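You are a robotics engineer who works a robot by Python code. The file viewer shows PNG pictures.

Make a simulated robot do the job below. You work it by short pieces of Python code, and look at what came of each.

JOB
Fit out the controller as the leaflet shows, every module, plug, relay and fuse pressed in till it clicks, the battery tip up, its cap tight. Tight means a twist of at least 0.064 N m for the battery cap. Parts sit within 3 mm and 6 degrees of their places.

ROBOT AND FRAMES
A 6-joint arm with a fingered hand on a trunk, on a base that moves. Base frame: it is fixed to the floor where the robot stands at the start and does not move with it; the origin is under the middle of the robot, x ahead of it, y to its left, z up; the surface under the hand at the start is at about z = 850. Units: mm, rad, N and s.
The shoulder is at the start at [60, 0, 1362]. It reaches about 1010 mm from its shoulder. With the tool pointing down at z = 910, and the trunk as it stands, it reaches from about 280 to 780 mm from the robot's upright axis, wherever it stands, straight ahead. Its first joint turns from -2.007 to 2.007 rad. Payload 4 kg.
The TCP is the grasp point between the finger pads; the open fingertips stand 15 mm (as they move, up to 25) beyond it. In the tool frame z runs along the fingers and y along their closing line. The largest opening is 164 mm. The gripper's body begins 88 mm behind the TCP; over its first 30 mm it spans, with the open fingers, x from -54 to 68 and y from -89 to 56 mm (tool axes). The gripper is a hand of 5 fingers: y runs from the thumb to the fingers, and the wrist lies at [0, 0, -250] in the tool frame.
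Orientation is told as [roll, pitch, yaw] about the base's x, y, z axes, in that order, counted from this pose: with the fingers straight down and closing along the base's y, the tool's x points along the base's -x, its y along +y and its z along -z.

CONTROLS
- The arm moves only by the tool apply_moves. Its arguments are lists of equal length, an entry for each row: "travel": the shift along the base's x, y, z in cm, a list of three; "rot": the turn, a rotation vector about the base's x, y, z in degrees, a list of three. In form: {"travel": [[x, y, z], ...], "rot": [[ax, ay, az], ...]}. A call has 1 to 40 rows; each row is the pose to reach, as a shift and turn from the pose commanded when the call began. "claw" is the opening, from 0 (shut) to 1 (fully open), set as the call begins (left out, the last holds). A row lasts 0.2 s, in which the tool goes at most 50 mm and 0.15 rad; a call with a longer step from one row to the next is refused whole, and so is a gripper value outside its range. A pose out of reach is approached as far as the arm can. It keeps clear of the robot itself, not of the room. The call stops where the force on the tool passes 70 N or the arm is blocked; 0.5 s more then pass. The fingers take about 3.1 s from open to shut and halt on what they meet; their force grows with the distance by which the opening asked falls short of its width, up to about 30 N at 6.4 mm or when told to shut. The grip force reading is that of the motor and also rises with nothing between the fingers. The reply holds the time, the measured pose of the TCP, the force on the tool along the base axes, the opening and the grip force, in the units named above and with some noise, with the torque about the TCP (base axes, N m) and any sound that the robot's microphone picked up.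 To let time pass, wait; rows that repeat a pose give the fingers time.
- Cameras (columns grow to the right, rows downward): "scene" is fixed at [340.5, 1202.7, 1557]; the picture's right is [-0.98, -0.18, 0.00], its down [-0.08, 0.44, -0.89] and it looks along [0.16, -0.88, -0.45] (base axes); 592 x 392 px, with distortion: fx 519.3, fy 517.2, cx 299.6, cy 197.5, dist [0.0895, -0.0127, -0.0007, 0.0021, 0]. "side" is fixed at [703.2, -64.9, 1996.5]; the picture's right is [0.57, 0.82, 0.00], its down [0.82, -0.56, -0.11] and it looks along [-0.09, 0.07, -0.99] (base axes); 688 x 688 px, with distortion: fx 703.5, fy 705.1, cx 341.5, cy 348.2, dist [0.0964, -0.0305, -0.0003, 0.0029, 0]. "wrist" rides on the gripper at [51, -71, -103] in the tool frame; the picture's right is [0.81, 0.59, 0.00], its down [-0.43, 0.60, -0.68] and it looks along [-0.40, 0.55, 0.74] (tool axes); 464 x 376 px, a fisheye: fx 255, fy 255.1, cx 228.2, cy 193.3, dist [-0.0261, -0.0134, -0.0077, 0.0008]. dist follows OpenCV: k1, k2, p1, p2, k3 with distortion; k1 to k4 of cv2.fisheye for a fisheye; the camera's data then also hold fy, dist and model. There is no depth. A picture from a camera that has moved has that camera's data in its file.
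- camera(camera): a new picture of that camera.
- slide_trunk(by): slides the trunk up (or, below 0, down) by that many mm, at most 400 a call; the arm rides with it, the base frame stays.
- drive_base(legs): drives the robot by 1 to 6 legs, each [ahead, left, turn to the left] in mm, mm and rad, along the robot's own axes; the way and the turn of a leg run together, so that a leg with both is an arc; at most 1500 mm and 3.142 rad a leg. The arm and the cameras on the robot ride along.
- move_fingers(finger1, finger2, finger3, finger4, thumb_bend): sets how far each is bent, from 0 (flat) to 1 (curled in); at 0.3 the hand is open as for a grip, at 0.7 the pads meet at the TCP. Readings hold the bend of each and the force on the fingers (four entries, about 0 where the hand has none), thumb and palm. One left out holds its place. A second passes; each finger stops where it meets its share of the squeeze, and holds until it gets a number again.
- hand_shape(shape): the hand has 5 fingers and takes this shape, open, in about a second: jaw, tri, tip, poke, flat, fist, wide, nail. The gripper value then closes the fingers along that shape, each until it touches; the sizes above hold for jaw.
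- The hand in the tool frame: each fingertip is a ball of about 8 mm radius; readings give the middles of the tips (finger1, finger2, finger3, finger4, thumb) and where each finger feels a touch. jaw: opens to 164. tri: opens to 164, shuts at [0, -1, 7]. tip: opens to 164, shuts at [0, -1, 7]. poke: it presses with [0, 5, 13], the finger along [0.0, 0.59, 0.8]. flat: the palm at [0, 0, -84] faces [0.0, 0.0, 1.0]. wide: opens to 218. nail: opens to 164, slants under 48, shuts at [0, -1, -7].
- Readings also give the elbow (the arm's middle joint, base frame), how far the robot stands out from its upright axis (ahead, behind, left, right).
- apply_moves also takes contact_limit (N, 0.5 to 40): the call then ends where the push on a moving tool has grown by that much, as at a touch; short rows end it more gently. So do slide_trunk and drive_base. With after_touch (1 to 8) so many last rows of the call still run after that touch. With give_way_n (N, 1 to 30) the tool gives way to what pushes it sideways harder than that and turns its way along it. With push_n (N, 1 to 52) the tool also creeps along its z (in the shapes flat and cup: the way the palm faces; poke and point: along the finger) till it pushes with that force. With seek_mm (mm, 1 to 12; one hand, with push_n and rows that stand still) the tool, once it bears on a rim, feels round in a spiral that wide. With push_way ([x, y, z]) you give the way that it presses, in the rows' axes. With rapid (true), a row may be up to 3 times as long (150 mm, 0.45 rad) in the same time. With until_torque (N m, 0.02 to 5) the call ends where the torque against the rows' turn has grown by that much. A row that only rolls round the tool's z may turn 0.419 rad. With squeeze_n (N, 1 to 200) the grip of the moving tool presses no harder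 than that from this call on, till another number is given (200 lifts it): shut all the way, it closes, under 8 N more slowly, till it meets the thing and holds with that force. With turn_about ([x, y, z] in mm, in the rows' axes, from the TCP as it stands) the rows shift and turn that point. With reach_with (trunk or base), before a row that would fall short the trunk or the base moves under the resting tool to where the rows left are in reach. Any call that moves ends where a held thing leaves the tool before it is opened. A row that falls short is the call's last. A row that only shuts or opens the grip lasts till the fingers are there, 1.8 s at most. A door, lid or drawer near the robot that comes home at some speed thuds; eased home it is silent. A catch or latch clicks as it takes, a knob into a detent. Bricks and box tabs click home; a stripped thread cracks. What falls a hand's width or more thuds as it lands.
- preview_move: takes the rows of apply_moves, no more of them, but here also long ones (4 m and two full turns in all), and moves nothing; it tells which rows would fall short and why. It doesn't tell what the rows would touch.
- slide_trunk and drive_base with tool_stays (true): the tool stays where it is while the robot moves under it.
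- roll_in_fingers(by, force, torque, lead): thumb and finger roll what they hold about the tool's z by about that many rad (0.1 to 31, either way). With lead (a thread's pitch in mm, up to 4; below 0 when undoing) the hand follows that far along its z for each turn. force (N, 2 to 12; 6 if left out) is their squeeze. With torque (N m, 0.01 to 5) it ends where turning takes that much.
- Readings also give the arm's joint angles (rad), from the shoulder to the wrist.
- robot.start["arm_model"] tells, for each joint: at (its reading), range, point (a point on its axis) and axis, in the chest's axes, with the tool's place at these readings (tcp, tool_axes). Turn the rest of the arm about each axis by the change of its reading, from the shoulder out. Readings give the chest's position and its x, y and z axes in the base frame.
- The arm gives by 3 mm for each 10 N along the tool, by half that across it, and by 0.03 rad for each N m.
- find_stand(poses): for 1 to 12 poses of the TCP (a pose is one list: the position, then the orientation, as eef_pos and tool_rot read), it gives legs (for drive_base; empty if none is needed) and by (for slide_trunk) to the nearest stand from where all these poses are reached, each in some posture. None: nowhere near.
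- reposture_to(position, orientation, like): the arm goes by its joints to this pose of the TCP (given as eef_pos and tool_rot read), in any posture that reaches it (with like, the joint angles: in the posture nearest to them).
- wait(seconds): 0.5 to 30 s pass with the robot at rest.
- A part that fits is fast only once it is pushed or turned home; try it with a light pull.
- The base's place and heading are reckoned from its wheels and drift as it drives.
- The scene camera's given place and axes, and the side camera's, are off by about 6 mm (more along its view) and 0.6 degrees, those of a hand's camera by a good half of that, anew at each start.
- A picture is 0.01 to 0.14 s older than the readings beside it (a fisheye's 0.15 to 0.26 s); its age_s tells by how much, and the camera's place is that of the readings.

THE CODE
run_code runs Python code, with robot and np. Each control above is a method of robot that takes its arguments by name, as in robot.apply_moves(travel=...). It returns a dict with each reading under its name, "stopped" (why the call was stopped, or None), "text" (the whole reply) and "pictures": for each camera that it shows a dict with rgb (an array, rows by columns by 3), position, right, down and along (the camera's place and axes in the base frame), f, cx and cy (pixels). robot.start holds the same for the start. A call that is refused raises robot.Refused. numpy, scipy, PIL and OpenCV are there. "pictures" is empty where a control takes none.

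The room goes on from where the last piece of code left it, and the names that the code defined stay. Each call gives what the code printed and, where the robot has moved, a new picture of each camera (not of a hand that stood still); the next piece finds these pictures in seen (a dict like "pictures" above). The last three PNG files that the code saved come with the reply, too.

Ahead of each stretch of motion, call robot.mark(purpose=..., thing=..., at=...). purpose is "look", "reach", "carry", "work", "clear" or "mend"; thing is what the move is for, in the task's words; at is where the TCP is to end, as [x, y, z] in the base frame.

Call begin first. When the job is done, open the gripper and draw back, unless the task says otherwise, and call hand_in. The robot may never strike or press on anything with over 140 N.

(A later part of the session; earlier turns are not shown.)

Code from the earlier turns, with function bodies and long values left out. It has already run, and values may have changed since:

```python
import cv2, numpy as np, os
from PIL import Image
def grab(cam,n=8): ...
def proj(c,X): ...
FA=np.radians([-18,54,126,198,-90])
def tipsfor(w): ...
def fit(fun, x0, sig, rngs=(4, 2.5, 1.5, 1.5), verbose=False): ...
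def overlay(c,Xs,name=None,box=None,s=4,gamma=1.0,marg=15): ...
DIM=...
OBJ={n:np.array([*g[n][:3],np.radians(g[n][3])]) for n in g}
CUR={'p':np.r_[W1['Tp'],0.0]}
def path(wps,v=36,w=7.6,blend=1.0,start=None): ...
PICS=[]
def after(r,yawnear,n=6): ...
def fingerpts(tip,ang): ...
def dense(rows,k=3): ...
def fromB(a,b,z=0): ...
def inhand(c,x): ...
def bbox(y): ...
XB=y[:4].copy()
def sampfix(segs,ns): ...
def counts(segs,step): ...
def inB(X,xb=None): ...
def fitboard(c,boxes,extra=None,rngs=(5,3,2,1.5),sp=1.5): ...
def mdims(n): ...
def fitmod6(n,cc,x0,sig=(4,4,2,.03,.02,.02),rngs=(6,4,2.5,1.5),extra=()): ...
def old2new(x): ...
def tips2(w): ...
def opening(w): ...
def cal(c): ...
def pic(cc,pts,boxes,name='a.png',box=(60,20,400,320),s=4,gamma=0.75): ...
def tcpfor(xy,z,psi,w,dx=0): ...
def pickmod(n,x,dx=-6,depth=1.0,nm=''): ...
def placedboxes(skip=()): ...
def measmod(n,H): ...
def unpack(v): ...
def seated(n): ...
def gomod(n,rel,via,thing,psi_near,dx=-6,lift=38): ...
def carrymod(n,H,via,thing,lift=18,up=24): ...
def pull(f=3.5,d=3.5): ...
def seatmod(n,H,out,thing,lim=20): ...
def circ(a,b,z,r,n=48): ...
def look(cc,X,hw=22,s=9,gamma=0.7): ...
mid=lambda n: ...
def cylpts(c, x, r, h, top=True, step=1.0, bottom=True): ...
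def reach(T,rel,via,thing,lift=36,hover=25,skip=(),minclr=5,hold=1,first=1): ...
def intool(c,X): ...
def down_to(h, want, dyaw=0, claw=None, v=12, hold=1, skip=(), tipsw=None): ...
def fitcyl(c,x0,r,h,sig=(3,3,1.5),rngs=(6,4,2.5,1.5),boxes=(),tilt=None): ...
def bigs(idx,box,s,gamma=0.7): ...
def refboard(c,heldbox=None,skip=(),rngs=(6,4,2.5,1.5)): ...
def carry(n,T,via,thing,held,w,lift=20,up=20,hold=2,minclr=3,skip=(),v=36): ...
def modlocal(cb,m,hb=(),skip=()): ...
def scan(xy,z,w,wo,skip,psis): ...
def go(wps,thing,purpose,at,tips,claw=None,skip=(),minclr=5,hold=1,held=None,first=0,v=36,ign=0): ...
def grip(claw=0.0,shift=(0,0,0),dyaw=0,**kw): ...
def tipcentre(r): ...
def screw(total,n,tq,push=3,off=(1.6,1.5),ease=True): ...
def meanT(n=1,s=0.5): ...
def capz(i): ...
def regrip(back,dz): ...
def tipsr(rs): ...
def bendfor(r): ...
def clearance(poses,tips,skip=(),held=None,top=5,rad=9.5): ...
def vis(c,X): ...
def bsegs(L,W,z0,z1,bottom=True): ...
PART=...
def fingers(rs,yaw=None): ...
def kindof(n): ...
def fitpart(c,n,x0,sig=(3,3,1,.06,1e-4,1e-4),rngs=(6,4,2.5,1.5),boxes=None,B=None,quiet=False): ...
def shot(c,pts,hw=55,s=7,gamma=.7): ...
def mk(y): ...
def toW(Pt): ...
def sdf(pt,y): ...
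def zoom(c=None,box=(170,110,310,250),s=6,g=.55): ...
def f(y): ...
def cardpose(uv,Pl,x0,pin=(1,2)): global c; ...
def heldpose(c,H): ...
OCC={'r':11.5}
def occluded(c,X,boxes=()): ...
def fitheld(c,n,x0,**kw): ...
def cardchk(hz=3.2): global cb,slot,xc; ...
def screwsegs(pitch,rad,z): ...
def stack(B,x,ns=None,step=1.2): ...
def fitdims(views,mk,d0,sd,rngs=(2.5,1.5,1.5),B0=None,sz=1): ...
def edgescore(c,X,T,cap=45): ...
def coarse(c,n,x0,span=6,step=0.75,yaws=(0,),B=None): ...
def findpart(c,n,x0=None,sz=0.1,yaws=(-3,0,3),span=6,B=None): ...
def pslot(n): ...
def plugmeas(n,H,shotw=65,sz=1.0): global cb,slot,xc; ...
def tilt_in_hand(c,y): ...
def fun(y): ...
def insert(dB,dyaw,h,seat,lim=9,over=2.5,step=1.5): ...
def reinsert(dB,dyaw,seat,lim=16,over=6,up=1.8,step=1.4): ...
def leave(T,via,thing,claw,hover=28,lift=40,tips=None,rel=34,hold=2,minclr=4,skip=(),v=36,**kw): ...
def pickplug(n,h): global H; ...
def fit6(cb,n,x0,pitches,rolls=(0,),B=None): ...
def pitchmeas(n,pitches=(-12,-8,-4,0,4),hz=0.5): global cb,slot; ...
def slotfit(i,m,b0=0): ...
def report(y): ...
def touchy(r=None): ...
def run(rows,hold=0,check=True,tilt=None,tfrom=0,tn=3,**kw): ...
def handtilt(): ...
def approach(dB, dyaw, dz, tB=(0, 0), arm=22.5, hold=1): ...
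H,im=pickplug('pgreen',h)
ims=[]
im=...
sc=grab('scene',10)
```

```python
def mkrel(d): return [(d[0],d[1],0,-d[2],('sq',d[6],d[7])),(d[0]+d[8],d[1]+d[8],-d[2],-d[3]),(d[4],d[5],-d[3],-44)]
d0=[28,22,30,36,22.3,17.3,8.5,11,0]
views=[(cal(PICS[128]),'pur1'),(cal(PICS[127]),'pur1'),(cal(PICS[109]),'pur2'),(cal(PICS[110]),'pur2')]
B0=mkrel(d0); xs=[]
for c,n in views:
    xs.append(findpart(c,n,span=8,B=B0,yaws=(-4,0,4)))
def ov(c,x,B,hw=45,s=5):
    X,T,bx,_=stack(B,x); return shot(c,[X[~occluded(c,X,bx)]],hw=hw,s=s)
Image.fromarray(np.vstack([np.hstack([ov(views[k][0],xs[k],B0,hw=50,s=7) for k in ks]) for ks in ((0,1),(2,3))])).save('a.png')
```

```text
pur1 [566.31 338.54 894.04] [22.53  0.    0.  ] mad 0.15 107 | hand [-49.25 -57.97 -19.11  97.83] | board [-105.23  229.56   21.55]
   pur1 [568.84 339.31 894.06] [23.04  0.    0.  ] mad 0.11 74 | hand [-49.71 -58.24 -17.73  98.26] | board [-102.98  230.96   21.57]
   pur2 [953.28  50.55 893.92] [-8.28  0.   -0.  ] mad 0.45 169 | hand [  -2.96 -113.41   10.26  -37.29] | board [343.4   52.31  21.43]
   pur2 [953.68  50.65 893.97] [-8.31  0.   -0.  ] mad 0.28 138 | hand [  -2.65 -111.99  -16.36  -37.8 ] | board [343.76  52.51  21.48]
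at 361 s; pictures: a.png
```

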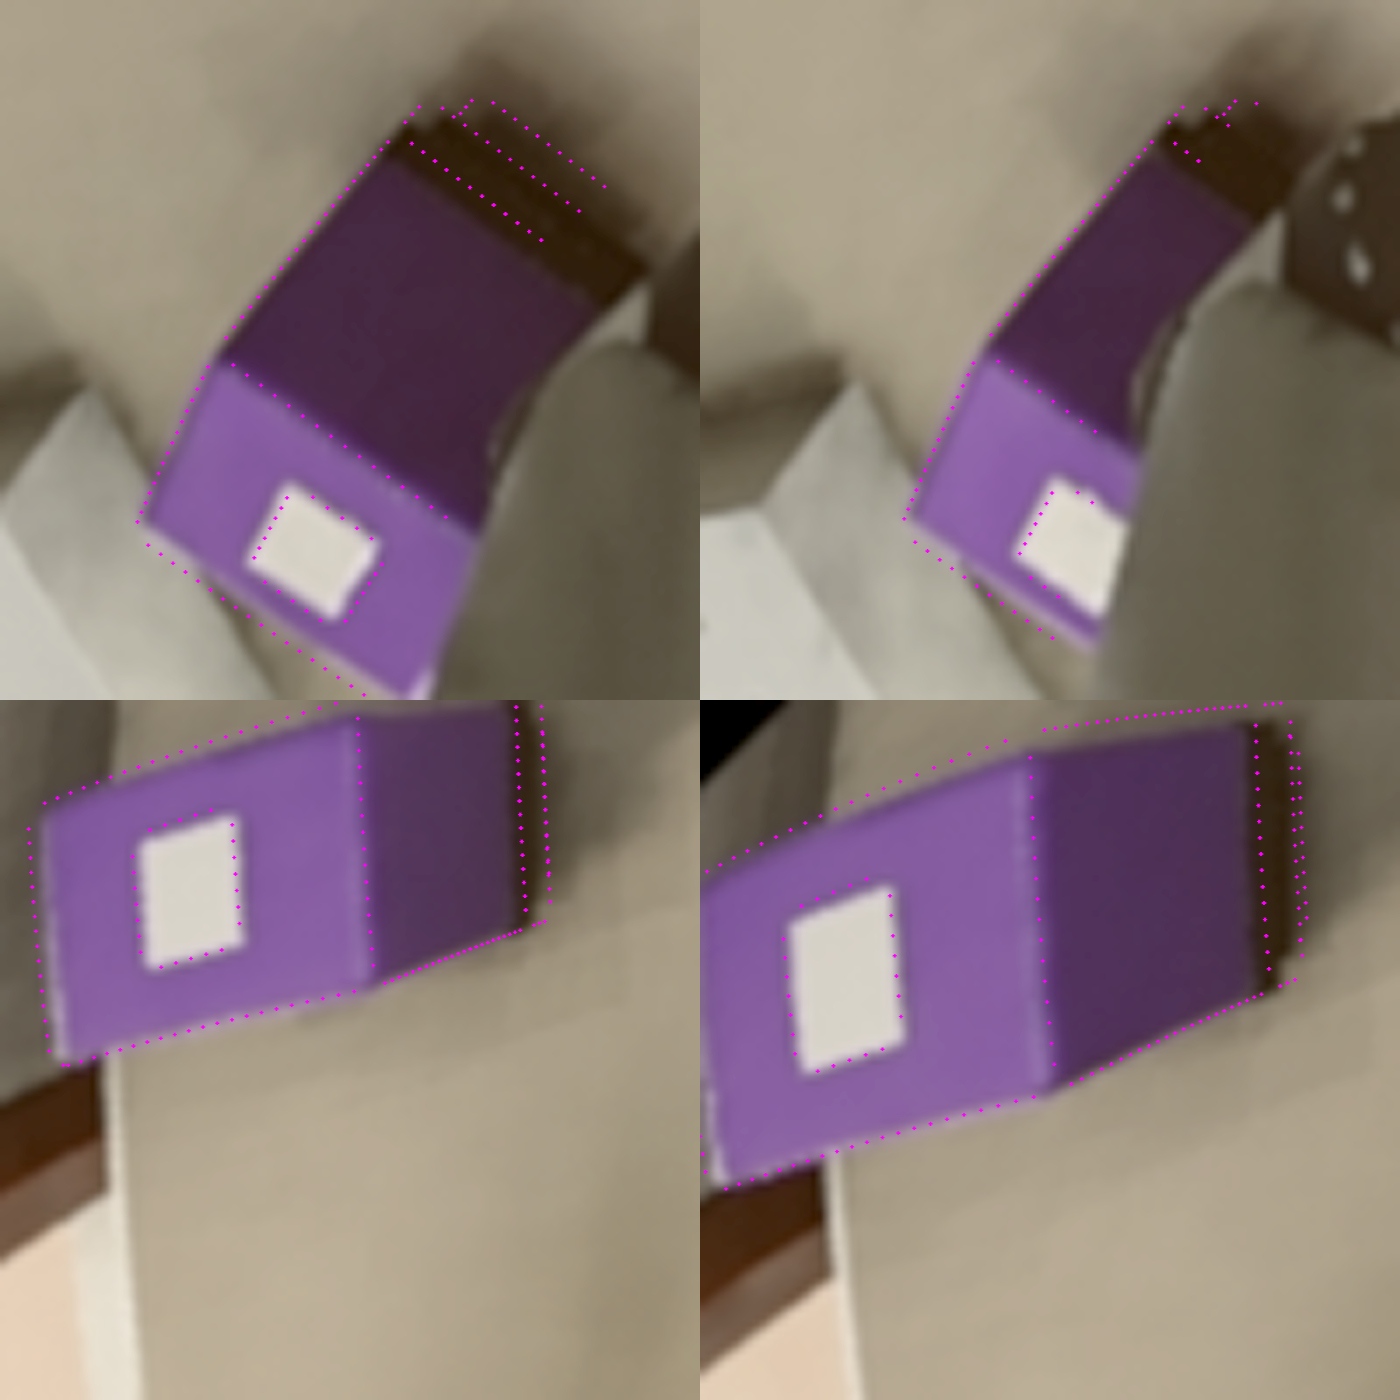

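```python
def mkrel(d): return [(d[0],d[1],0,-d[2],('sq',d[6],d[7])),(d[0],d[1],-d[2],-d[3]),(d[4],d[5],-d[3],-d[3]-8)]
def fitrel(views,xs,d0,sd,mk,Htot,rngs=(4,2.5,1.5,1.5)):
    n=len(views); ns=stack(mk(d0),np.zeros(6))[3]
    def fun(y):
        out=[]; d=y[4*n:]
        for k,(c,nm) in enumerate(views):
            x=np.r_[y[4*k],y[4*k+1],850.1+Htot(d)+y[4*k+2],y[4*k+3],0,0]
            X,T,bx,_=stack(mk(d),x,ns); out.append((c,X,T,bx+placedboxes([nm])))
        return out
    x0=np.concatenate([np.r_[x[0],x[1],0,x[3]] for x in xs]+[d0]); y=fit(fun,x0,[3,3,.7,.05]*n+list(sd),rngs=rngs)
    print(y[:4*n].reshape(-1,4),'\ndims',y[4*n:],'sd',fit.sd[4*n:],'mad %.2f'%fit.mad)
    ims=[shot(c,[X[~occluded(c,X,bx)]],hw=55,s=6) for c,X,T,bx in fun(y)]
    return y,ims
OCC['r']=9.5
d0=[27.5,21.5,28.5,34,22.3,17.3,8.5,10.6]
y,ims=fitrel(views,xs,d0,[1,1,2,2,.5,.5,1,1],mkrel,lambda d:d[3]+8)
OCC['r']=11.5
Image.fromarray(np.vstack([np.hstack(ims[:2]),np.hstack(ims[2:])])).save('a.png')
```

```text
[[566.17 337.32  -0.89   0.4 ]
 [568.29 339.32   0.38   0.39]
 [953.13  50.92   0.04  -0.16]
 [953.53  51.13   0.27  -0.16]] 
dims [27.21 20.93 27.96 35.46 21.03 18.06  8.21 10.09] sd [0.11 0.09 0.14 0.2  0.29 0.43 0.07 0.08] mad 0.11
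at 361 s; pictures: a.png
```

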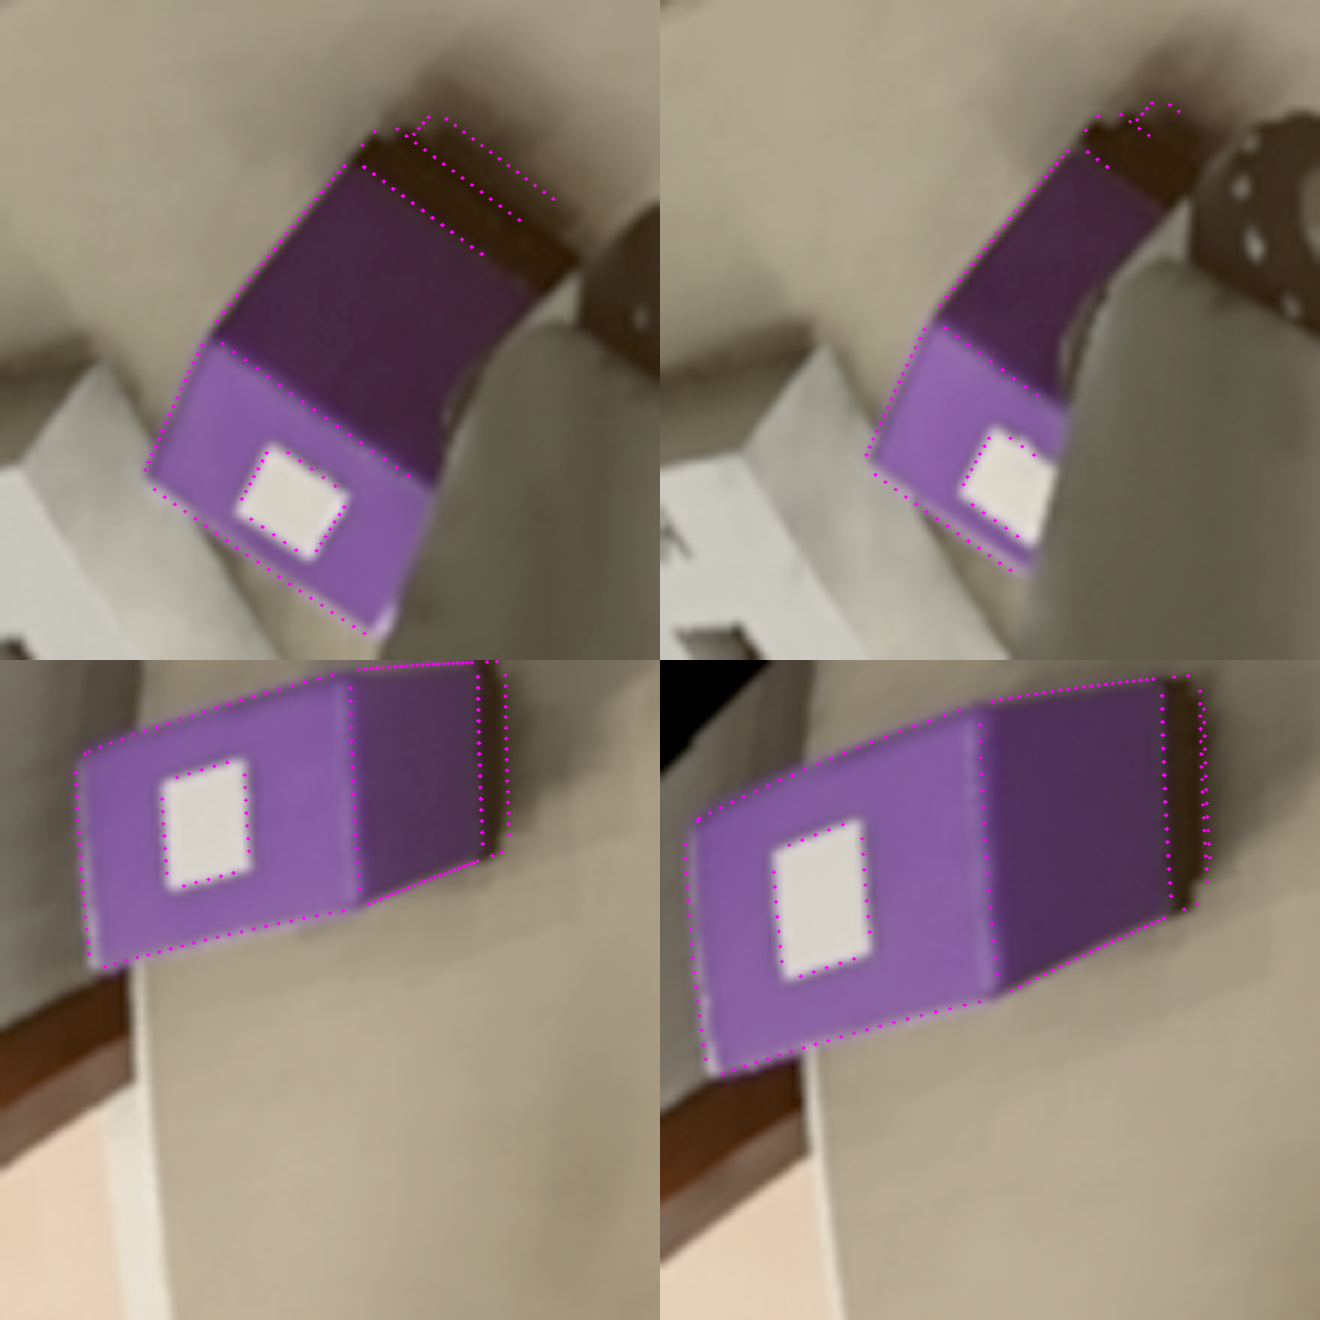

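```python
PART['relay']=[(27.2,21.0,0,-28,('sq',8.2,10.1)),(27.2,21.0,-28,-35.5),(22.0,17.2,-35.5,-43.5)]
for n in ['or1','or2','pur1','pur2']: OBJ[n][2]=893.6
OBJ['pur2'][:2]=[953.3,51]; OBJ['pur1'][:2]=[567.2,338.2]; OBJ['pur1'][3]=0.395
for n in ['or1','or2','pur1','pur2']:
    ya=np.degrees(OBJ[n][3]); print(n,inB(OBJ[n]),end='  '); scan(OBJ[n][:2],896.5,24,40,[n],[ya-90,ya+90,ya-270])
SK={'K1':137.3,'K2':91.3,'K3':45.35,'K4':-0.65,'F1':-58.5,'F2':-100.5,'F3':-142.5}
save={k:v.copy() for k,v in OBJ.items()}
for n,k in [('or1','K1'),('pur1','K2'),('pur2','K3'),('or2','K4')]:
    p=fromB(-61.6+2,SK[k]); print(k,p,np.hypot(p[0]-200,p[1]-101).round(),end='  '); scan(p[:2],909,22,36,[n],[-105.1,74.9]); OBJ[n]=np.r_[fromB(-61.6,SK[k])[:2],908,XB[3]]
for n,k in [('fgreen','F1'),('fred','F2'),('fblue','F3')]:
    p=fromB(-61.6+2,SK[k]); print(k,p,np.hypot(p[0]-200,p[1]-101).round(),end='  '); scan(p[:2],907.5,22,36,[n],[-105.1,74.9]); OBJ[n]=np.r_[fromB(-61.6,SK[k])[:2],906.5,XB[3]]
OBJ.update(save)
```

```text
or1 [143.18 -23.63  21.11]  -96:-5 cpu/f1 | 83:-30 leaflet/cam | -276:-30 leaflet/cam
or2 [336.29 -10.66  21.11]  -86:13 leaflet/wr | 93:8 pur2/f4 | -266:8 pur2/f4
pur1 [-104.28  229.46   21.11]  -67:3 fred/f3 | 112:3 m24/f1 | -247:3 m24/f1
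pur2 [343.3   52.75  21.11]  -99:2 or2/f4 | 80:21 or2/f1 | -279:21 or2/f1
K1 [586.33 237.58 872.49] 410.0  -105:0 pur1/f1 | 74:-1 pred/f5
K2 [574.35 193.17 872.49] 386.0  -105:9 m24/f2 | 74:3 cpu/f5
K3 [562.38 148.81 872.49] 366.0  -105:3 or1/f1 | 74:-0 card/f5
K4 [550.4  104.39 872.49] 350.0  -105:3 pur1/f1 | 74:-1 pblue/f5
F1 [535.33  48.54 872.49] 339.0  -105:4 pur2/f1 | 74:-2 pyel/f5
F2 [524.39   7.99 872.49] 337.0  -105:3 or2/f1 | 74:3 v010/f5
F3 [513.45 -32.56 872.49] 341.0  -105:-1 fgreen/f1 | 74:-1 pgreen/f5
at 361 s; pictures: none, as the robot has not moved
```

```python
def tipsj(w,w14=None):
    r=(w+16)/1.809; r1=r if w14 is None else max(r,(w14/2+8)/0.951); return [[rr*np.cos(a),rr*np.sin(a),7.0] for rr,a in zip([r1,r,r,r1,r],FA)]
def scanj(xy,z,tg,to,skip,psis):
    out=[]
    for psi in psis:
        T=np.r_[xy,z,psi]; a=clearance([T],tg,skip=[*skip,'table'],top=1)[0]; b=clearance([T,T+[0,0,12,0],T+[0,0,25,0]],to,skip=[*skip,'table'],top=1)[0]
        out.append('%d: grip %.0f %s/%s open %.0f %s/%s'%(psi,a[1][0],a[0],a[1][1],b[1][0],b[0],b[1][1]))
    print(' | '.join(out))
for n in ['or1','or2','pur1','pur2','fgreen','fred','fblue']:
    ya=np.degrees(OBJ[n][3]); print(n,end='  '); scanj(OBJ[n][:2],896.5,tipsj(18,25),tipsj(38),[n],[ya,ya-90,ya-180])
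save={k:v.copy() for k,v in OBJ.items()}
for n,k in [('or1','K1'),('pur1','K2'),('pur2','K3'),('or2','K4')]:
    print(k,end='  '); scanj(fromB(-61.6,SK[k]+2)[:2],910,tipsj(18,25),tipsj(29),[n],[-15.1]);print('    ',end=''); scanj(fromB(-61.6+2,SK[k])[:2],910,tipsj(24,19),tipsj(32),[n],[-105.1]); OBJ[n]=np.r_[fromB(-61.6,SK[k])[:2],908,XB[3]]
for n,k in [('fgreen','F1'),('fred','F2'),('fblue','F3')]:
    print(k,end='  '); scanj(fromB(-61.6,SK[k]+2)[:2],908.5,tipsj(14,26),tipsj(30),[n],[-15.1]); OBJ[n]=np.r_[fromB(-61.6,SK[k])[:2],906.5,XB[3]]
OBJ.update(save); print(DIM)
```

```text
or1  -6: grip 2 out/f1 open -2 out/f1 | -96: grip -0 mIN/f5 open -4 mIN/f5 | -186: grip -8 leaflet/f2 open -13 leaflet/f2
or2  3: grip 13 leaflet/wr open 8 pur2/f3 | -86: grip 13 leaflet/wr open 13 leaflet/wr | -176: grip 13 leaflet/wr open 8 pur2/f5
pur1  22: grip 10 fred/f4 open 6 fred/f4 | -67: grip 9 fred/f3 open 1 fred/f3 | -157: grip 13 fred/f2 open 8 fred/f2
pur2  -9: grip 10 or2/f5 open 3 or2/f5 | -99: grip 11 or2/f4 open 6 or2/f4 | -189: grip 18 or2/f3 open 13 or2/f3
fgreen  24: grip 23 v010/f3 open 16 v010/f3 | -65: grip 24 v010/f2 open 18 v010/f2 | -155: grip 34 v010/f1 open 29 v010/f5
fred  17: grip 18 pur1/f2 open 13 pur1/f2 | -72: grip 17 pur1/f5 open 13 pur1/f5 | -162: grip 9 pur1/f4 open 4 pur1/f4
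fblue  21: grip 49 m24/f2 open 42 m24/f2 | -69: grip 55 m24/f1 open 51 m24/f1 | -159: grip 48 m24/f4 open 43 m24/f4
K1  -15: grip 6 pred/f4 open 4 pred/f4
    -105: grip 11 m24/f3 open 9 m24/f3
K2  -15: grip 2 or1/f2 open -0 or1/f2
    -105: grip -2 or1/f1 open -5 or1/f1
K3  -15: grip 2 pur1/f2 open -0 pur1/f2
    -105: grip -2 pur1/f1 open -5 pur1/f1
K4  -15: grip 2 pur2/f2 open -0 pur2/f2
    -105: grip -2 pur2/f1 open -5 pur2/f1
F1  -15: grip 5 pyel/f4 open 3 pyel/f4
F2  -15: grip 1 fgreen/f2 open -4 fgreen/f2
F3  -15: grip 1 fred/f2 open -4 fred/f2
{'m24': (88, 46, 63), 'cpu': (88, 56, 63), 'mIN': (88, 32, 63), 'out': (88, 36, 63), 'v010': (88, 40, 63), 'card': (12.7, 21.2, 24.4), 'bat': (14, 14, 8), 'cap': (25.5, 25.5, 23), 'or1': (28, 22, 44), 'or2': (28, 22, 44), 'pur1': (28, 22, 44), 'pur2': (28, 22, 44), 'fred': (36, 19, 42), 'fgreen': (36, 19, 42), 'fblue': (36, 19, 42), 'pred': (40.7, 16.6, 22.6), 'pyel': (40.7, 16.6, 22.6), 'pwhite': (40.7, 16.6, 22.6), 'pblue': (40.7, 16.6, 22.6), 'pgreen': (40.7, 16.6, 22.6), 'neck': (19.5, 19.5, 7.6)}
at 361 s; pictures: none, as the robot has not moved
```

```python
for r_ in (3,8,15,22,26,30): 
    P=fingerpts(np.array([r_,0,7.]),0); print(r_,P[:,[0,2]].round(1).tolist())
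c=cal(CUR['c']); tips=CUR['c']['rd']['fingertips']; print(tips)
pts=[]
for t,a in zip(tips,FA):
    P=fingerpts(np.array(t),a); W=P@c['TR'].T+c['Tp']
    for p,q in zip(W[:-1],W[1:]):
        d=(q-p)/np.linalg.norm(q-p)
        for k in np.linspace(0,1,12):
            m=p+(q-p)*k; v=m-c['position']; nrm=np.cross(d,v); nrm/=np.linalg.norm(nrm); pts+=[m+nrm*8.5,m-nrm*8.5]
    pts+=list(W)
Image.fromarray(overlay(c,[np.array(pts)],None,box=(0,0,464,376),s=3,gamma=.7)).save('a.png')
```

```text
3 [[42.0, -90.6], [38.8, -36.7], [18.8, -10.4], [3.0, 7.0]]
8 [[42.0, -90.6], [43.9, -36.6], [24.0, -10.3], [8.0, 7.0]]
15 [[42.0, -90.6], [50.0, -37.2], [30.8, -10.4], [15.0, 7.0]]
22 [[42.0, -90.6], [55.6, -38.3], [37.4, -10.8], [22.0, 7.0]]
26 [[42.0, -90.6], [58.5, -39.2], [41.0, -11.2], [26.0, 7.0]]
30 [[42.0, -90.6], [61.1, -40.1], [44.5, -11.6], [30.0, 7.0]]
[[89.0, -28.2, 4.7], [7.0, 11.0, 4.5], [-7.0, 10.6, 5.7], [-88.1, -28.1, 5.0], [0.5, -15.7, 6.2]]
at 361 s; pictures: a.png
```

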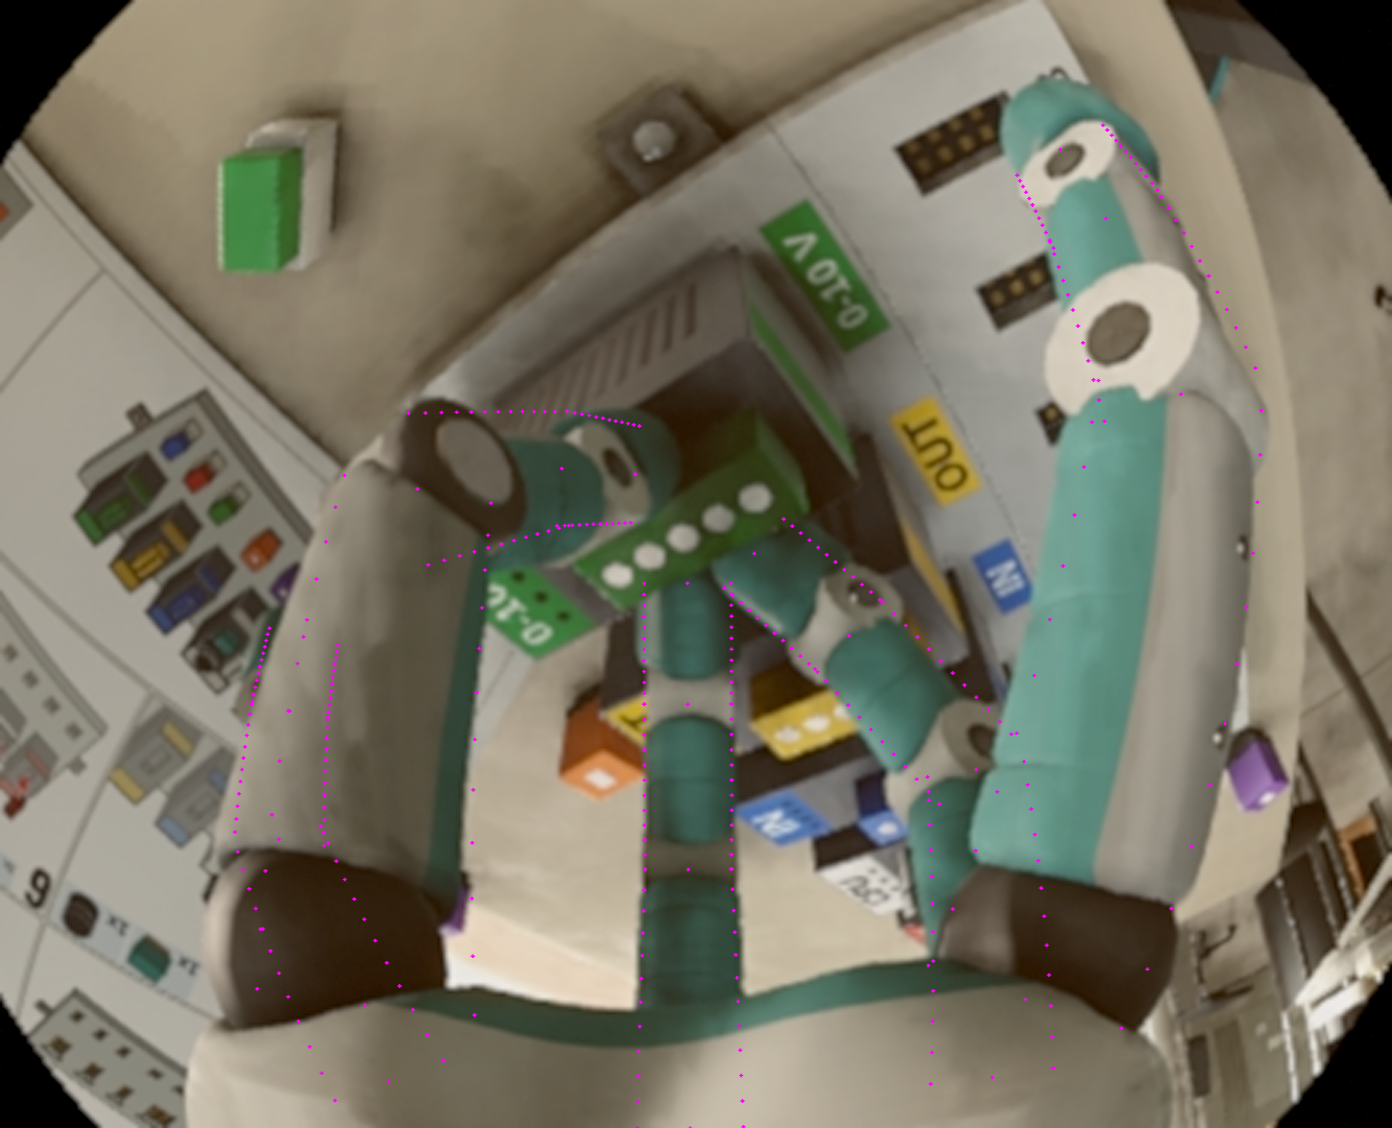

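```python
p=CUR['p']; p0=p+[0,0,0.6,0]
P1=np.r_[fromB(45,-112)[:2],990,-13]
rows=np.vstack([p+[0,0,0.3,0],p0,path([p+[0,0,30,0],P1],start=p0,v=26)])
D=dense(rows); k=int(np.argmax(D[:,2]-p[2]>14)); print(len(rows),clearance(D[k:],tipsfor(40),skip=['bat','neck'],top=3),clearance([P1],tipsj(147),skip=['bat','neck'],top=3))
robot.mark(purpose='clear',thing='green plug',at=[float(v) for v in P1[:3]])
r=run(rows,claw=36/164,tilt=-handtilt(),tfrom=4)
r=robot.hand_shape(shape='jaw'); c=after(r,CUR['p'][3]); print(r['fingertips'])
tipsfor_tri,tips2_tri=tipsfor,tips2
def tipsfor(w): return tipsj(w)
def tips2(w): return tipsj(w,25)
for n in ['or1','or2','pur1','pur2']: DIM[n]=(27.4,21.2,43.5)
```

```text
6 [('pgreen', (9.0, 'f5', 0)), ('v010', (16.2, 'f5', 0)), ('pyel', (17.5, 'f2', 0))] [('pyel', (37.5, 'f2', 0)), ('pblue', (38.5, 'f2', 0)), ('out', (47.7, 'f2', 0))]
t 364.3 pos [622.8, -29.9, 988.8] rot [ -0.57   0.29 -12.89] F [0.1, -0.6, -0.8] T [-0.01, 0.0, -0.02] w 36.5 gf 0.0 ff [0.0, 0.0, 0.1, 0.0, 0.1, 0.0] stopped None
   > joints allow a turn about the tool's z of: [4.712, -1.396]
   cam-derived [621.78 -30.12 992.53 -12.95] tilt [-0.37  0.35] pic 146
t 365.2 pos [622.7, -30.0, 988.6] rot [ -0.52   0.29 -12.89] F [0.6, -0.1, -0.8] T [-0.04, 0.0, -0.01] w 154.6 gf 0.2 ff [0.0, 0.0, 0.0, 0.0, 0.0, 0.2] stopped None
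   cam-derived [621.64 -30.12 992.26 -12.99] tilt [-0.35  0.34] pic 147
[[87.5, -28.1, 5.4], [52.2, 70.9, 7.0], [-53.2, 72.2, 6.9], [-86.1, -27.7, 6.0], [-0.7, -89.1, 7.2]]
at 365 s; pictures: scene, wrist, side
```

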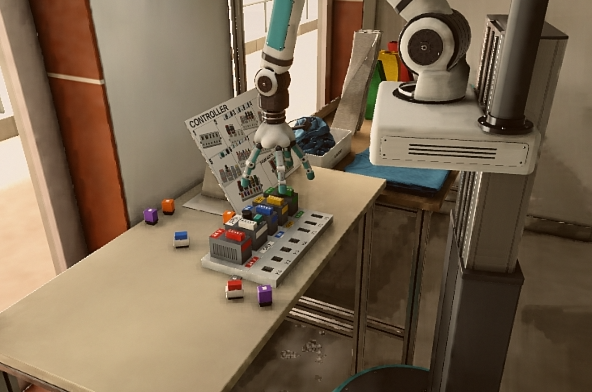

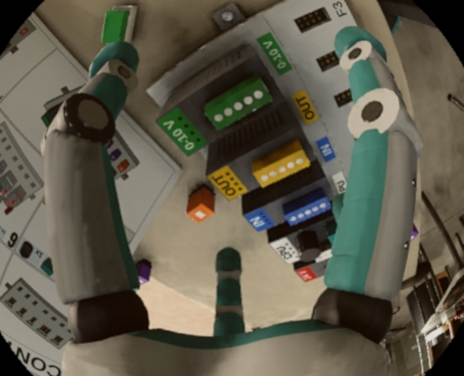

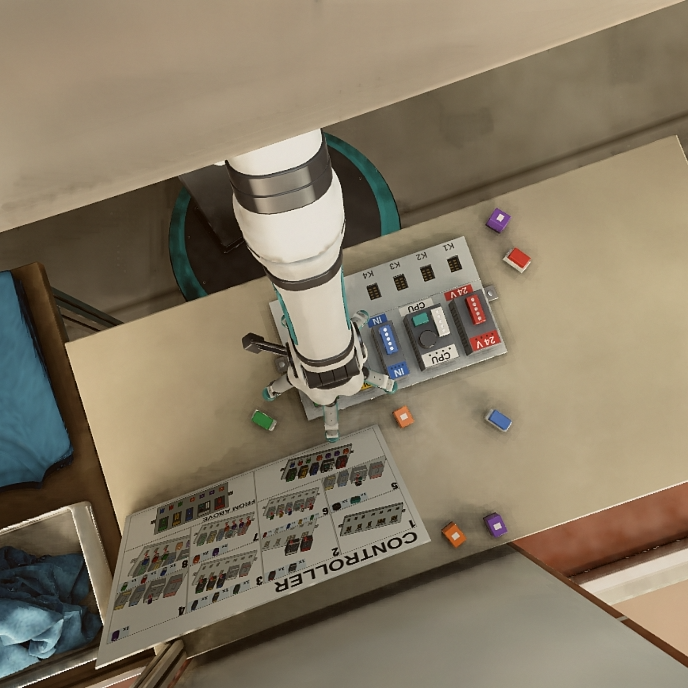

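```python
cb=refboard(CUR['c']); y=findpart(cb,'or1',span=6,yaws=(-4,0,4)); Image.fromarray(shot(cb,[fitpart.pts],hw=35,s=10)).save('a.png')
OBJ['or1']=y[:4].copy()
def tclear(rows,w0,w1,skip=(),rate=53,top=4,lag=0.25):
    D=dense(rows); t=(np.arange(len(D))+1)*0.2/3+lag; best={}
    for i,(p,ti) in enumerate(zip(D,t)):
        w=max(w1,w0-rate*ti) if w1<w0 else min(w1,w0+rate*ti)
        for n,v in clearance([p],tipsj(w),skip=skip,top=6):
            if n not in best or v[0]<best[n][0]: best[n]=(v[0],v[1],i,round(w))
    return sorted(best.items(),key=lambda kv:kv[1][0])[:top]
T=tcpfor(y[:2],896.6,np.degrees(y[3])+3,21); print(T)
rows=path([np.r_[fromB(120,-40)[:2],984,-6],T+[0,0,60,0],T+[0,0,32,0]],v=17)
print(len(rows),tclear(rows,164,46,rate=45))
for w in (30,32,34): print(w,clearance([T],tipsj(w),skip=['table'],top=4,rad=8.5))
```

```text
board fit: cam shift [ 0.25  0.16 -1.87] [0.   0.03 0.05] n 834 mad 0.18
   or1 [738.38  28.17 893.57] [-5.2 -0.   0. ] mad 0.21 286 | hand [-100.99   83.44   95.7     7.74] | board [141.74 -25.27  21.08]
[738.45  30.13 896.6   -2.2 ]
12 [('out', (10.3, 'f1', 35, 46)), ('leaflet', (12.3, 'f5', 35, 46)), ('mIN', (14.3, 'f2', 32, 54)), ('cpu', (21.1, 'f2', 32, 54))]
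30 [('out', (0.9, 'f1', 0)), ('or1', (1.6, 'f1', 0)), ('leaflet', (3.5, 'f5', 0)), ('mIN', (8.5, 'f2', 0))]
32 [('out', (0.4, 'f1', 0)), ('or1', (2.7, 'f1', 0)), ('leaflet', (2.9, 'f5', 0)), ('mIN', (8.3, 'f2', 0))]
34 [('out', (-0.1, 'f1', 0)), ('leaflet', (2.4, 'f5', 0)), ('or1', (3.7, 'f1', 0)), ('mIN', (8.2, 'f2', 0))]
at 365 s; pictures: a.png
```

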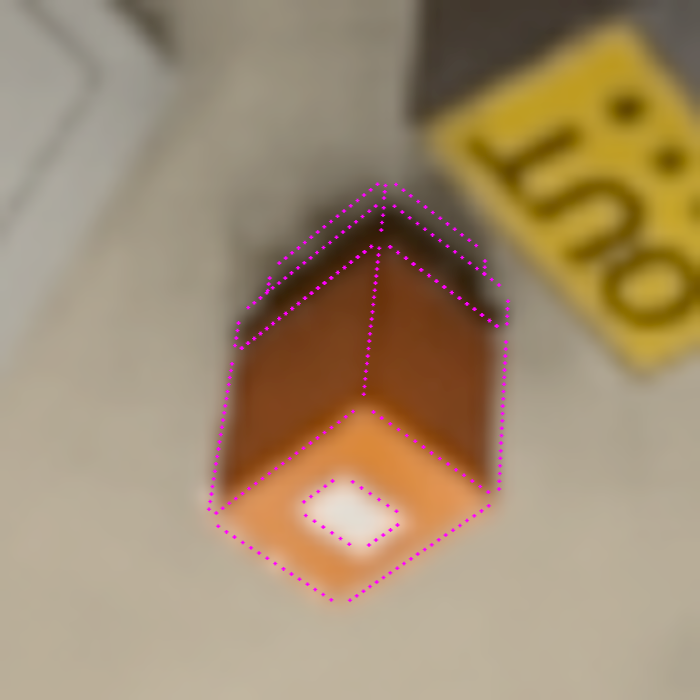

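```python
robot.mark(purpose='reach',thing='orange relay for K1',at=[float(v) for v in T[:3]])
r=run(rows,hold=2,claw=46/164); print(r['fingertips'])
cb=refboard(CUR['c']); y=findpart(cb,'or1',span=4,yaws=(-3,0,3)); h=inhand(cb,y); Image.fromarray(shot(cb,[fitpart.pts],hw=60,s=7)).save('a.png')
```

```text
t 368.2 pos [740.8, 30.8, 928.2] rot [-0.8  -0.23 -1.95] F [0.3, -0.2, -0.6] T [-0.02, 0.0, -0.01] w 44.2 gf 0.2 ff [0.0, 0.1, 0.0, 0.0, 0.1, 0.0] stopped None
   > mean force: [-0.52, 0.28, -0.28]
   > joints allow a turn about the tool's z of: [4.538, -1.396]
   cam-derived [739.05  31.21 927.85  -1.94] tilt [-0.67 -0.16] pic 148
[[29.4, -8.7, 6.9], [17.9, 24.8, 6.3], [-18.2, 25.2, 7.7], [-29.6, -8.6, 7.0], [0.1, -31.6, 6.9]]
   board fit: cam shift [-0.24 -1.19  0.17] [ 0.03  0.12 -0.05] n 299 mad 0.19
   or1 [739.54  27.52 893.52] [-9.06  0.   -0.  ] mad 0.11 146 | hand [-0.78 -2.09 34.52 -7.06] | board [143.03 -25.6   21.03]
at 368 s; pictures: scene, wrist, side, a.png
```

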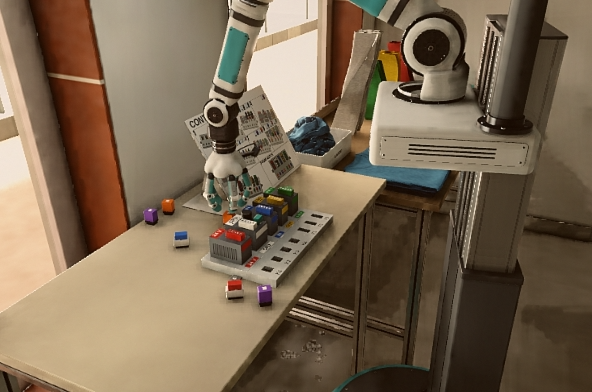

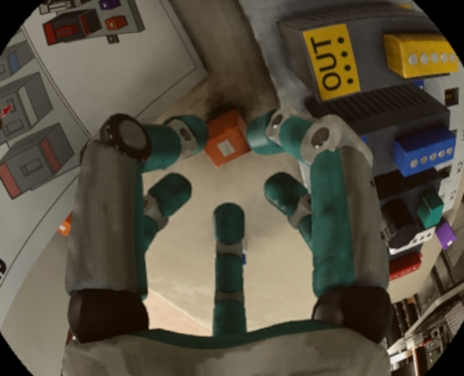

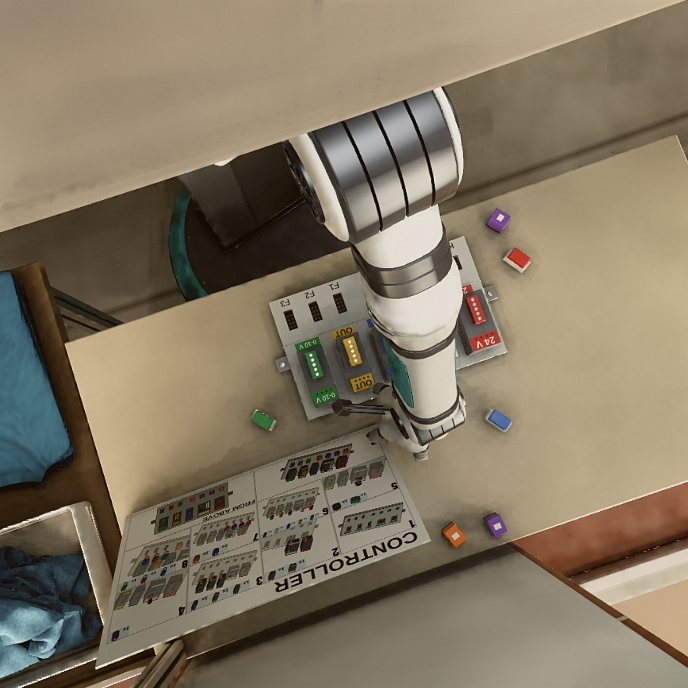

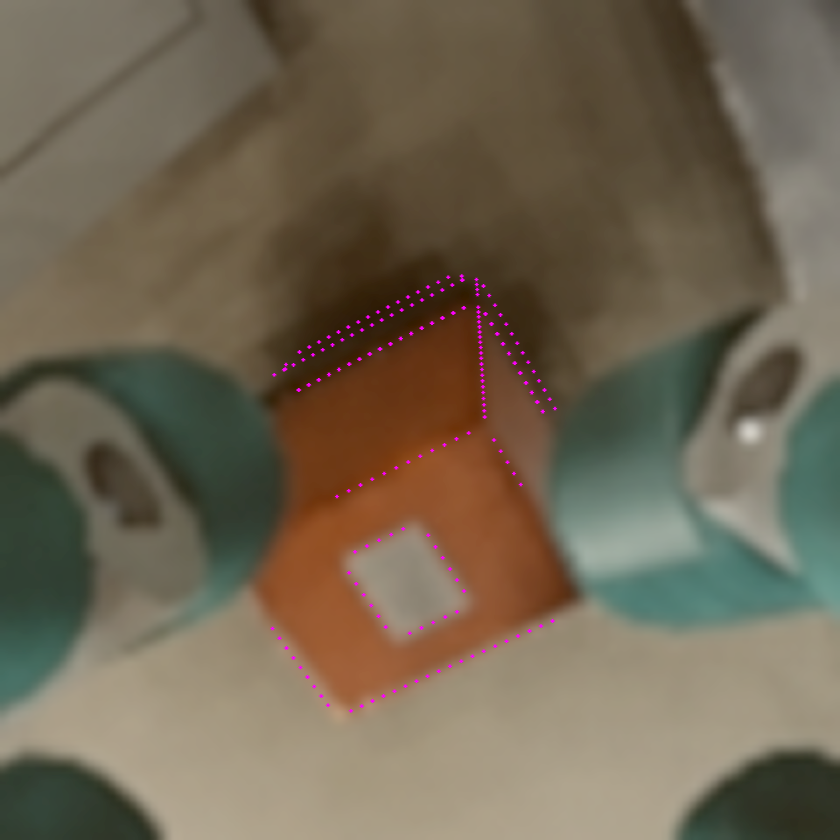

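```python
def tipsj(w,w14=None):
    r=(w+16)/2; r1=r if w14 is None else max(r,(w14/2+8)/0.951); return [[rr*np.cos(a),rr*np.sin(a),7.0] for rr,a in zip([r1,r,r,r1,r],FA)]
OBJ['or1']=y[:4].copy()
for ps in (-3,-5,-7,-9):
    Tt=tcpfor(y[:2],896.6,ps,21,dx=0.5); print(ps,clearance([Tt],tipsj(36),skip=['table'],top=4,rad=8.5))
r=down_to(h[:3],[0.5,-1.9,3.0],dyaw=-3,claw=36,v=8,hold=1); print(r['fingertips'])
cb=refboard(CUR['c']); y=findpart(cb,'or1',span=3,yaws=(0,)); h=inhand(cb,y); Image.fromarray(shot(cb,[fitpart.pts],hw=60,s=7)).save('a.png')
```

```text
-3 [('or1', (1.3, 'f1', 0)), ('out', (1.8, 'f1', 0)), ('leaflet', (2.0, 'f5', 0)), ('mIN', (10.5, 'f2', 0))]
-5 [('out', (1.1, 'f1', 0)), ('or1', (1.5, 'f1', 0)), ('leaflet', (2.9, 'f5', 0)), ('cpu', (12.2, 'f2', 0))]
-7 [('out', (0.6, 'f1', 0)), ('or1', (1.8, 'f1', 0)), ('leaflet', (3.6, 'f5', 0)), ('cpu', (12.7, 'f2', 0))]
-9 [('out', (0.6, 'f1', 0)), ('or1', (2.0, 'f1', 0)), ('leaflet', (4.4, 'f5', 0)), ('mIN', (11.7, 'f1', 0))]
t 369.7 pos [740.9, 31.2, 896.2] rot [-0.46  0.   -4.81] F [-1.1, 0.1, 0.2] T [0.02, -0.03, -0.05] w 36.5 gf 0.0 ff [0.1, 0.1, 0.0, 0.1, 0.0, 0.1] stopped None
   > joints allow a turn about the tool's z of: [4.538, -1.396]
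   cam-derived [739.8   30.48 896.3   -4.82] tilt [-0.27  0.19] pic 149
[[23.9, -7.7, 5.6], [14.7, 20.8, 5.9], [-14.8, 20.3, 6.2], [-24.7, -7.8, 6.5], [-0.2, -26.2, 7.1]]
   board fit: cam shift [-0.18 -0.93  2.29] [-0.05  0.14 -0.08] n 217 mad 0.23
   or1 [738.99  27.44 893.44] [-6.26 -0.    0.  ] mad 0.32 120 | hand [ 0.42 -2.13  5.17 -1.37] | board [142.53 -25.82  20.95]
at 370 s; pictures: scene, wrist, side, a.png
```

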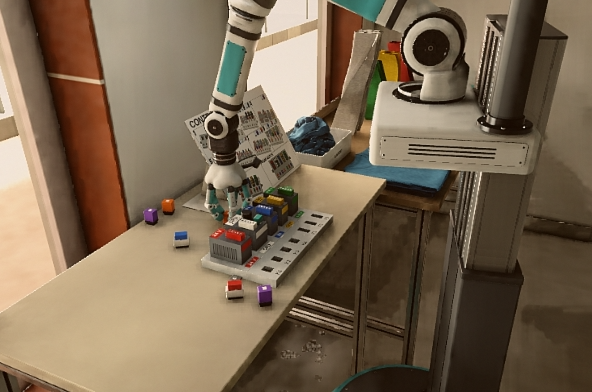

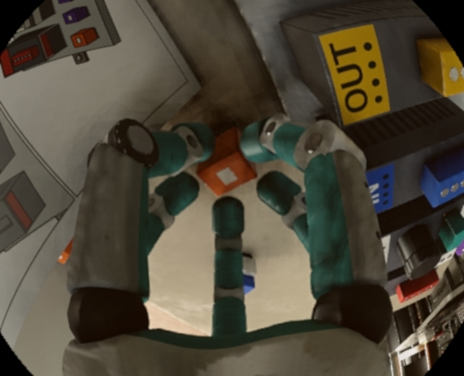

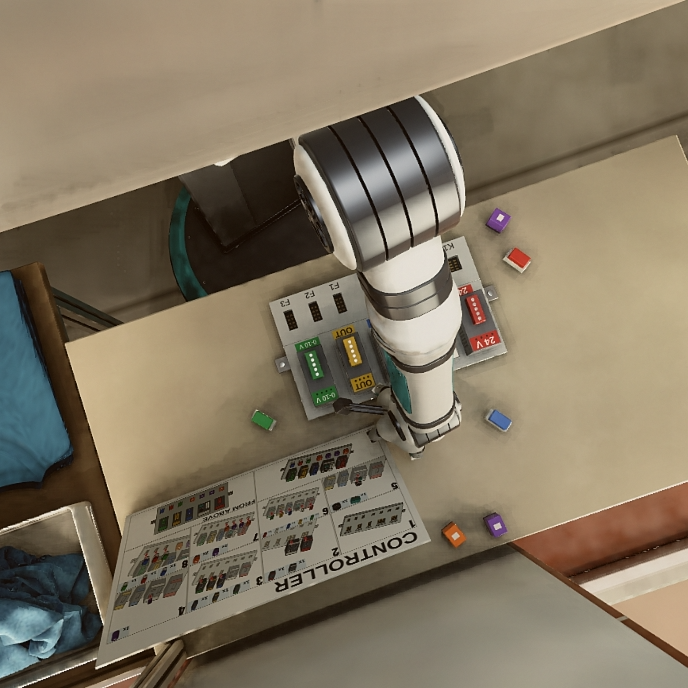

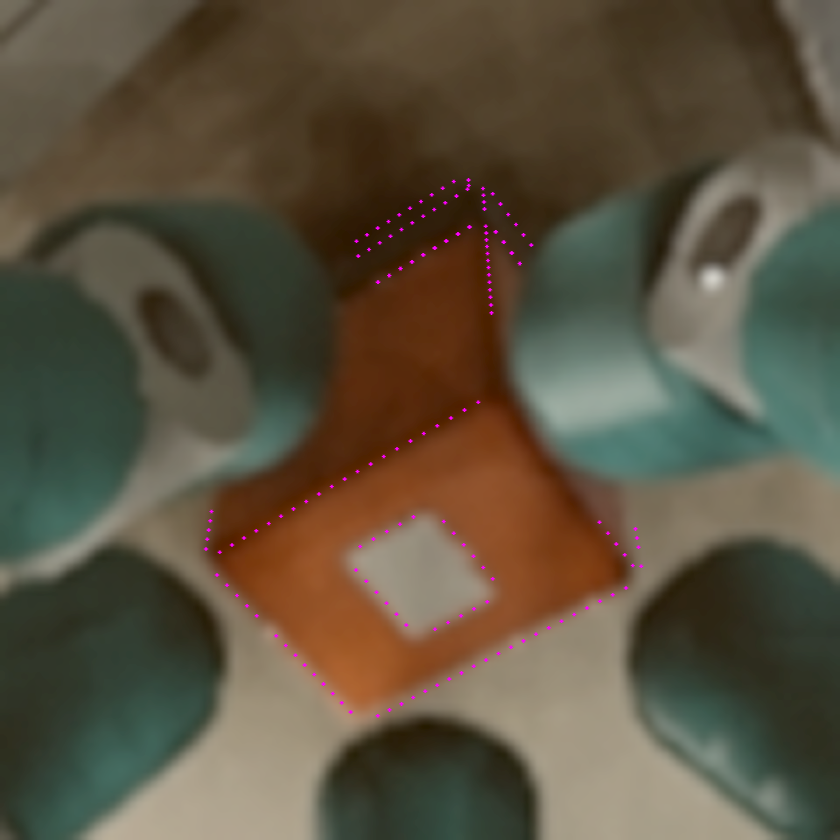

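```python
cams=[refboard(PICS[147]),refboard(PICS[148]),cal(PICS[149])]
def mkrel2(d): return [(d[0],d[1],0,-d[2],('sq',d[4],d[5])),(d[0],d[1],-d[2],-d[3])]
d0=np.array([27.2,21,28,35.5,8.2,10.1]); ns=stack(mkrel2(d0),np.zeros(6))[3]
def fun(v):
    out=[]
    for k,c in enumerate(cams):
        x=np.r_[v[:3]+v[10+3*k:13+3*k],v[3],0,0]; X,T,bx,_=stack(mkrel2(v[4:10]),x,ns); out.append((c,X,T,bx+placedboxes(['or1'])))
    return out
OCC['r']=9.5
v=fit(fun,np.r_[739.2,27.5,893.3,np.radians(-7),d0,np.zeros(9)],[3,3,3,.06,1,1,1.5,1.5,.5,.5]+[.3]*3+[.4]*3+[1,1,.7],rngs=(3,2,1.5,1.5))
OCC['r']=11.5
print(v[:3],np.degrees(v[3]),v[4:10],v[10:],fit.sd[:10],fit.mad)
Image.fromarray(np.hstack([shot(c,[X[~occluded(c,X,bx)]],hw=35,s=7) for c,X,T,bx in fun(v)])).save('a.png')
print(inhand(cams[2],np.r_[v[:3]+v[16:19],v[3]]))
```

```text
board fit: cam shift [ 0.25  0.16 -1.87] [0.   0.03 0.05] n 834 mad 0.18
   board fit: cam shift [-0.24 -1.19  0.17] [ 0.03  0.12 -0.05] n 299 mad 0.19
[739.57  28.46 892.24] -7.316067749246539 [26.69 20.3  28.56 36.63  8.29 10.21] [-0.06  0.23  0.01  0.11 -0.37  0.39  0.06 -0.09 -1.33] [0.58 0.47 0.76 0.   0.17 0.14 0.24 0.3  0.15 0.16] 0.1486699953711187
[-0.02 -2.09  5.4  -2.5 ]
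at 370 s; pictures: a.png
```

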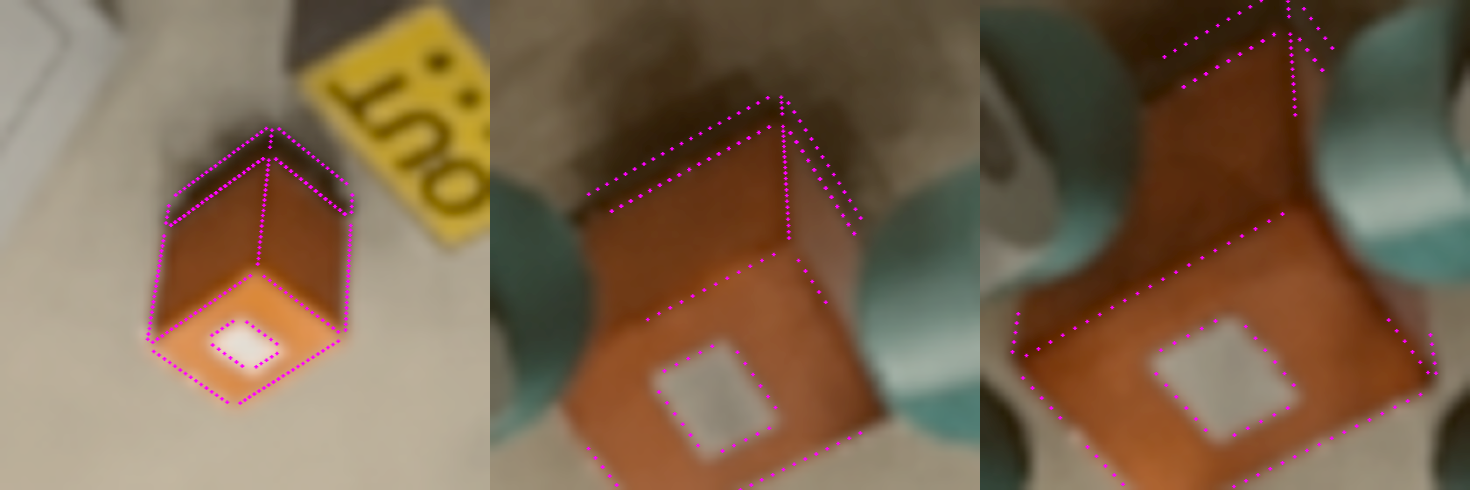

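```python
r=run([CUR['p']+[0.2,0,-2.2,0]],check=False)
r=grip(0.0)
PART['relay']=[(27.0,20.7,0,-28.2,('sq',8.25,10.15)),(27.0,20.7,-28.2,-35.8),(22.0,17.2,-35.8,-43.3)]
c=cal(CUR['c']); x=coarse(c,'or1',heldpose(c,np.r_[0,-2,1.5,-1]),span=3); y=fitheld(c,'or1',x,sig=(2,2,1.5,.05,.05,.05),rngs=(2.5,1.5,1.5)); H=inhand(c,y); print(H,tilt_in_hand(c,y))
Image.fromarray(shot(c,[fitpart.pts],hw=60,s=7)).save('a.png')
```

```text
t 370.4 pos [741.2, 30.0, 894.1] rot [-0.46  0.   -4.81] F [-0.7, -0.1, -0.4] T [0.0, -0.01, 0.02] w 36.5 gf 0.0 ff [0.0, 0.1, 0.1, 0.1, 0.0, 0.0] stopped None
   > joints allow a turn about the tool's z of: [4.538, -1.396]
   cam-derived [740.54  30.86 895.07  -4.86] tilt [-0.25  0.14] pic 150
t 371.9 pos [741.1, 30.2, 894.0] rot [-0.46  0.   -4.81] F [0.9, 0.3, 0.4] T [0.02, 0.01, 0.01] w 23.8 gf 22.0 ff [19.6, 14.0, 16.2, 20.4, 19.9, 0.0] stopped None
   > mean force: [-0.04, 0.04, 0.1]
   > touch: [[14.9, -6.0, 6.0], [10.5, 10.0, 5.8], [-9.5, 9.7, 4.6], [-12.9, -5.3, 5.7], [0.1, -12.0, 6.4]]
   > joints allow a turn about the tool's z of: [4.538, -1.396]
   cam-derived [740.48  31.05 894.99  -4.86] tilt [-0.26  0.12] pic 151
   tips [[19.3, -5.7, 5.9], [10.2, 15.4, 5.2], [-8.9, 14.6, 4.5], [-18.0, -5.9, 5.6], [0.0, -17.7, 5.8]] [0.64, 0.66, 0.66, 0.65, 0.65]
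   or1 [741.19  30.84 892.58] [-3.32  0.56  0.73] mad 0.15 85 | hand [-0.73 -0.14  2.4   1.54] | board [143.76 -21.96  20.09]
[-0.73 -0.14  2.4   1.54] [0.68 0.76]
at 372 s; pictures: scene, wrist, side, a.png
```

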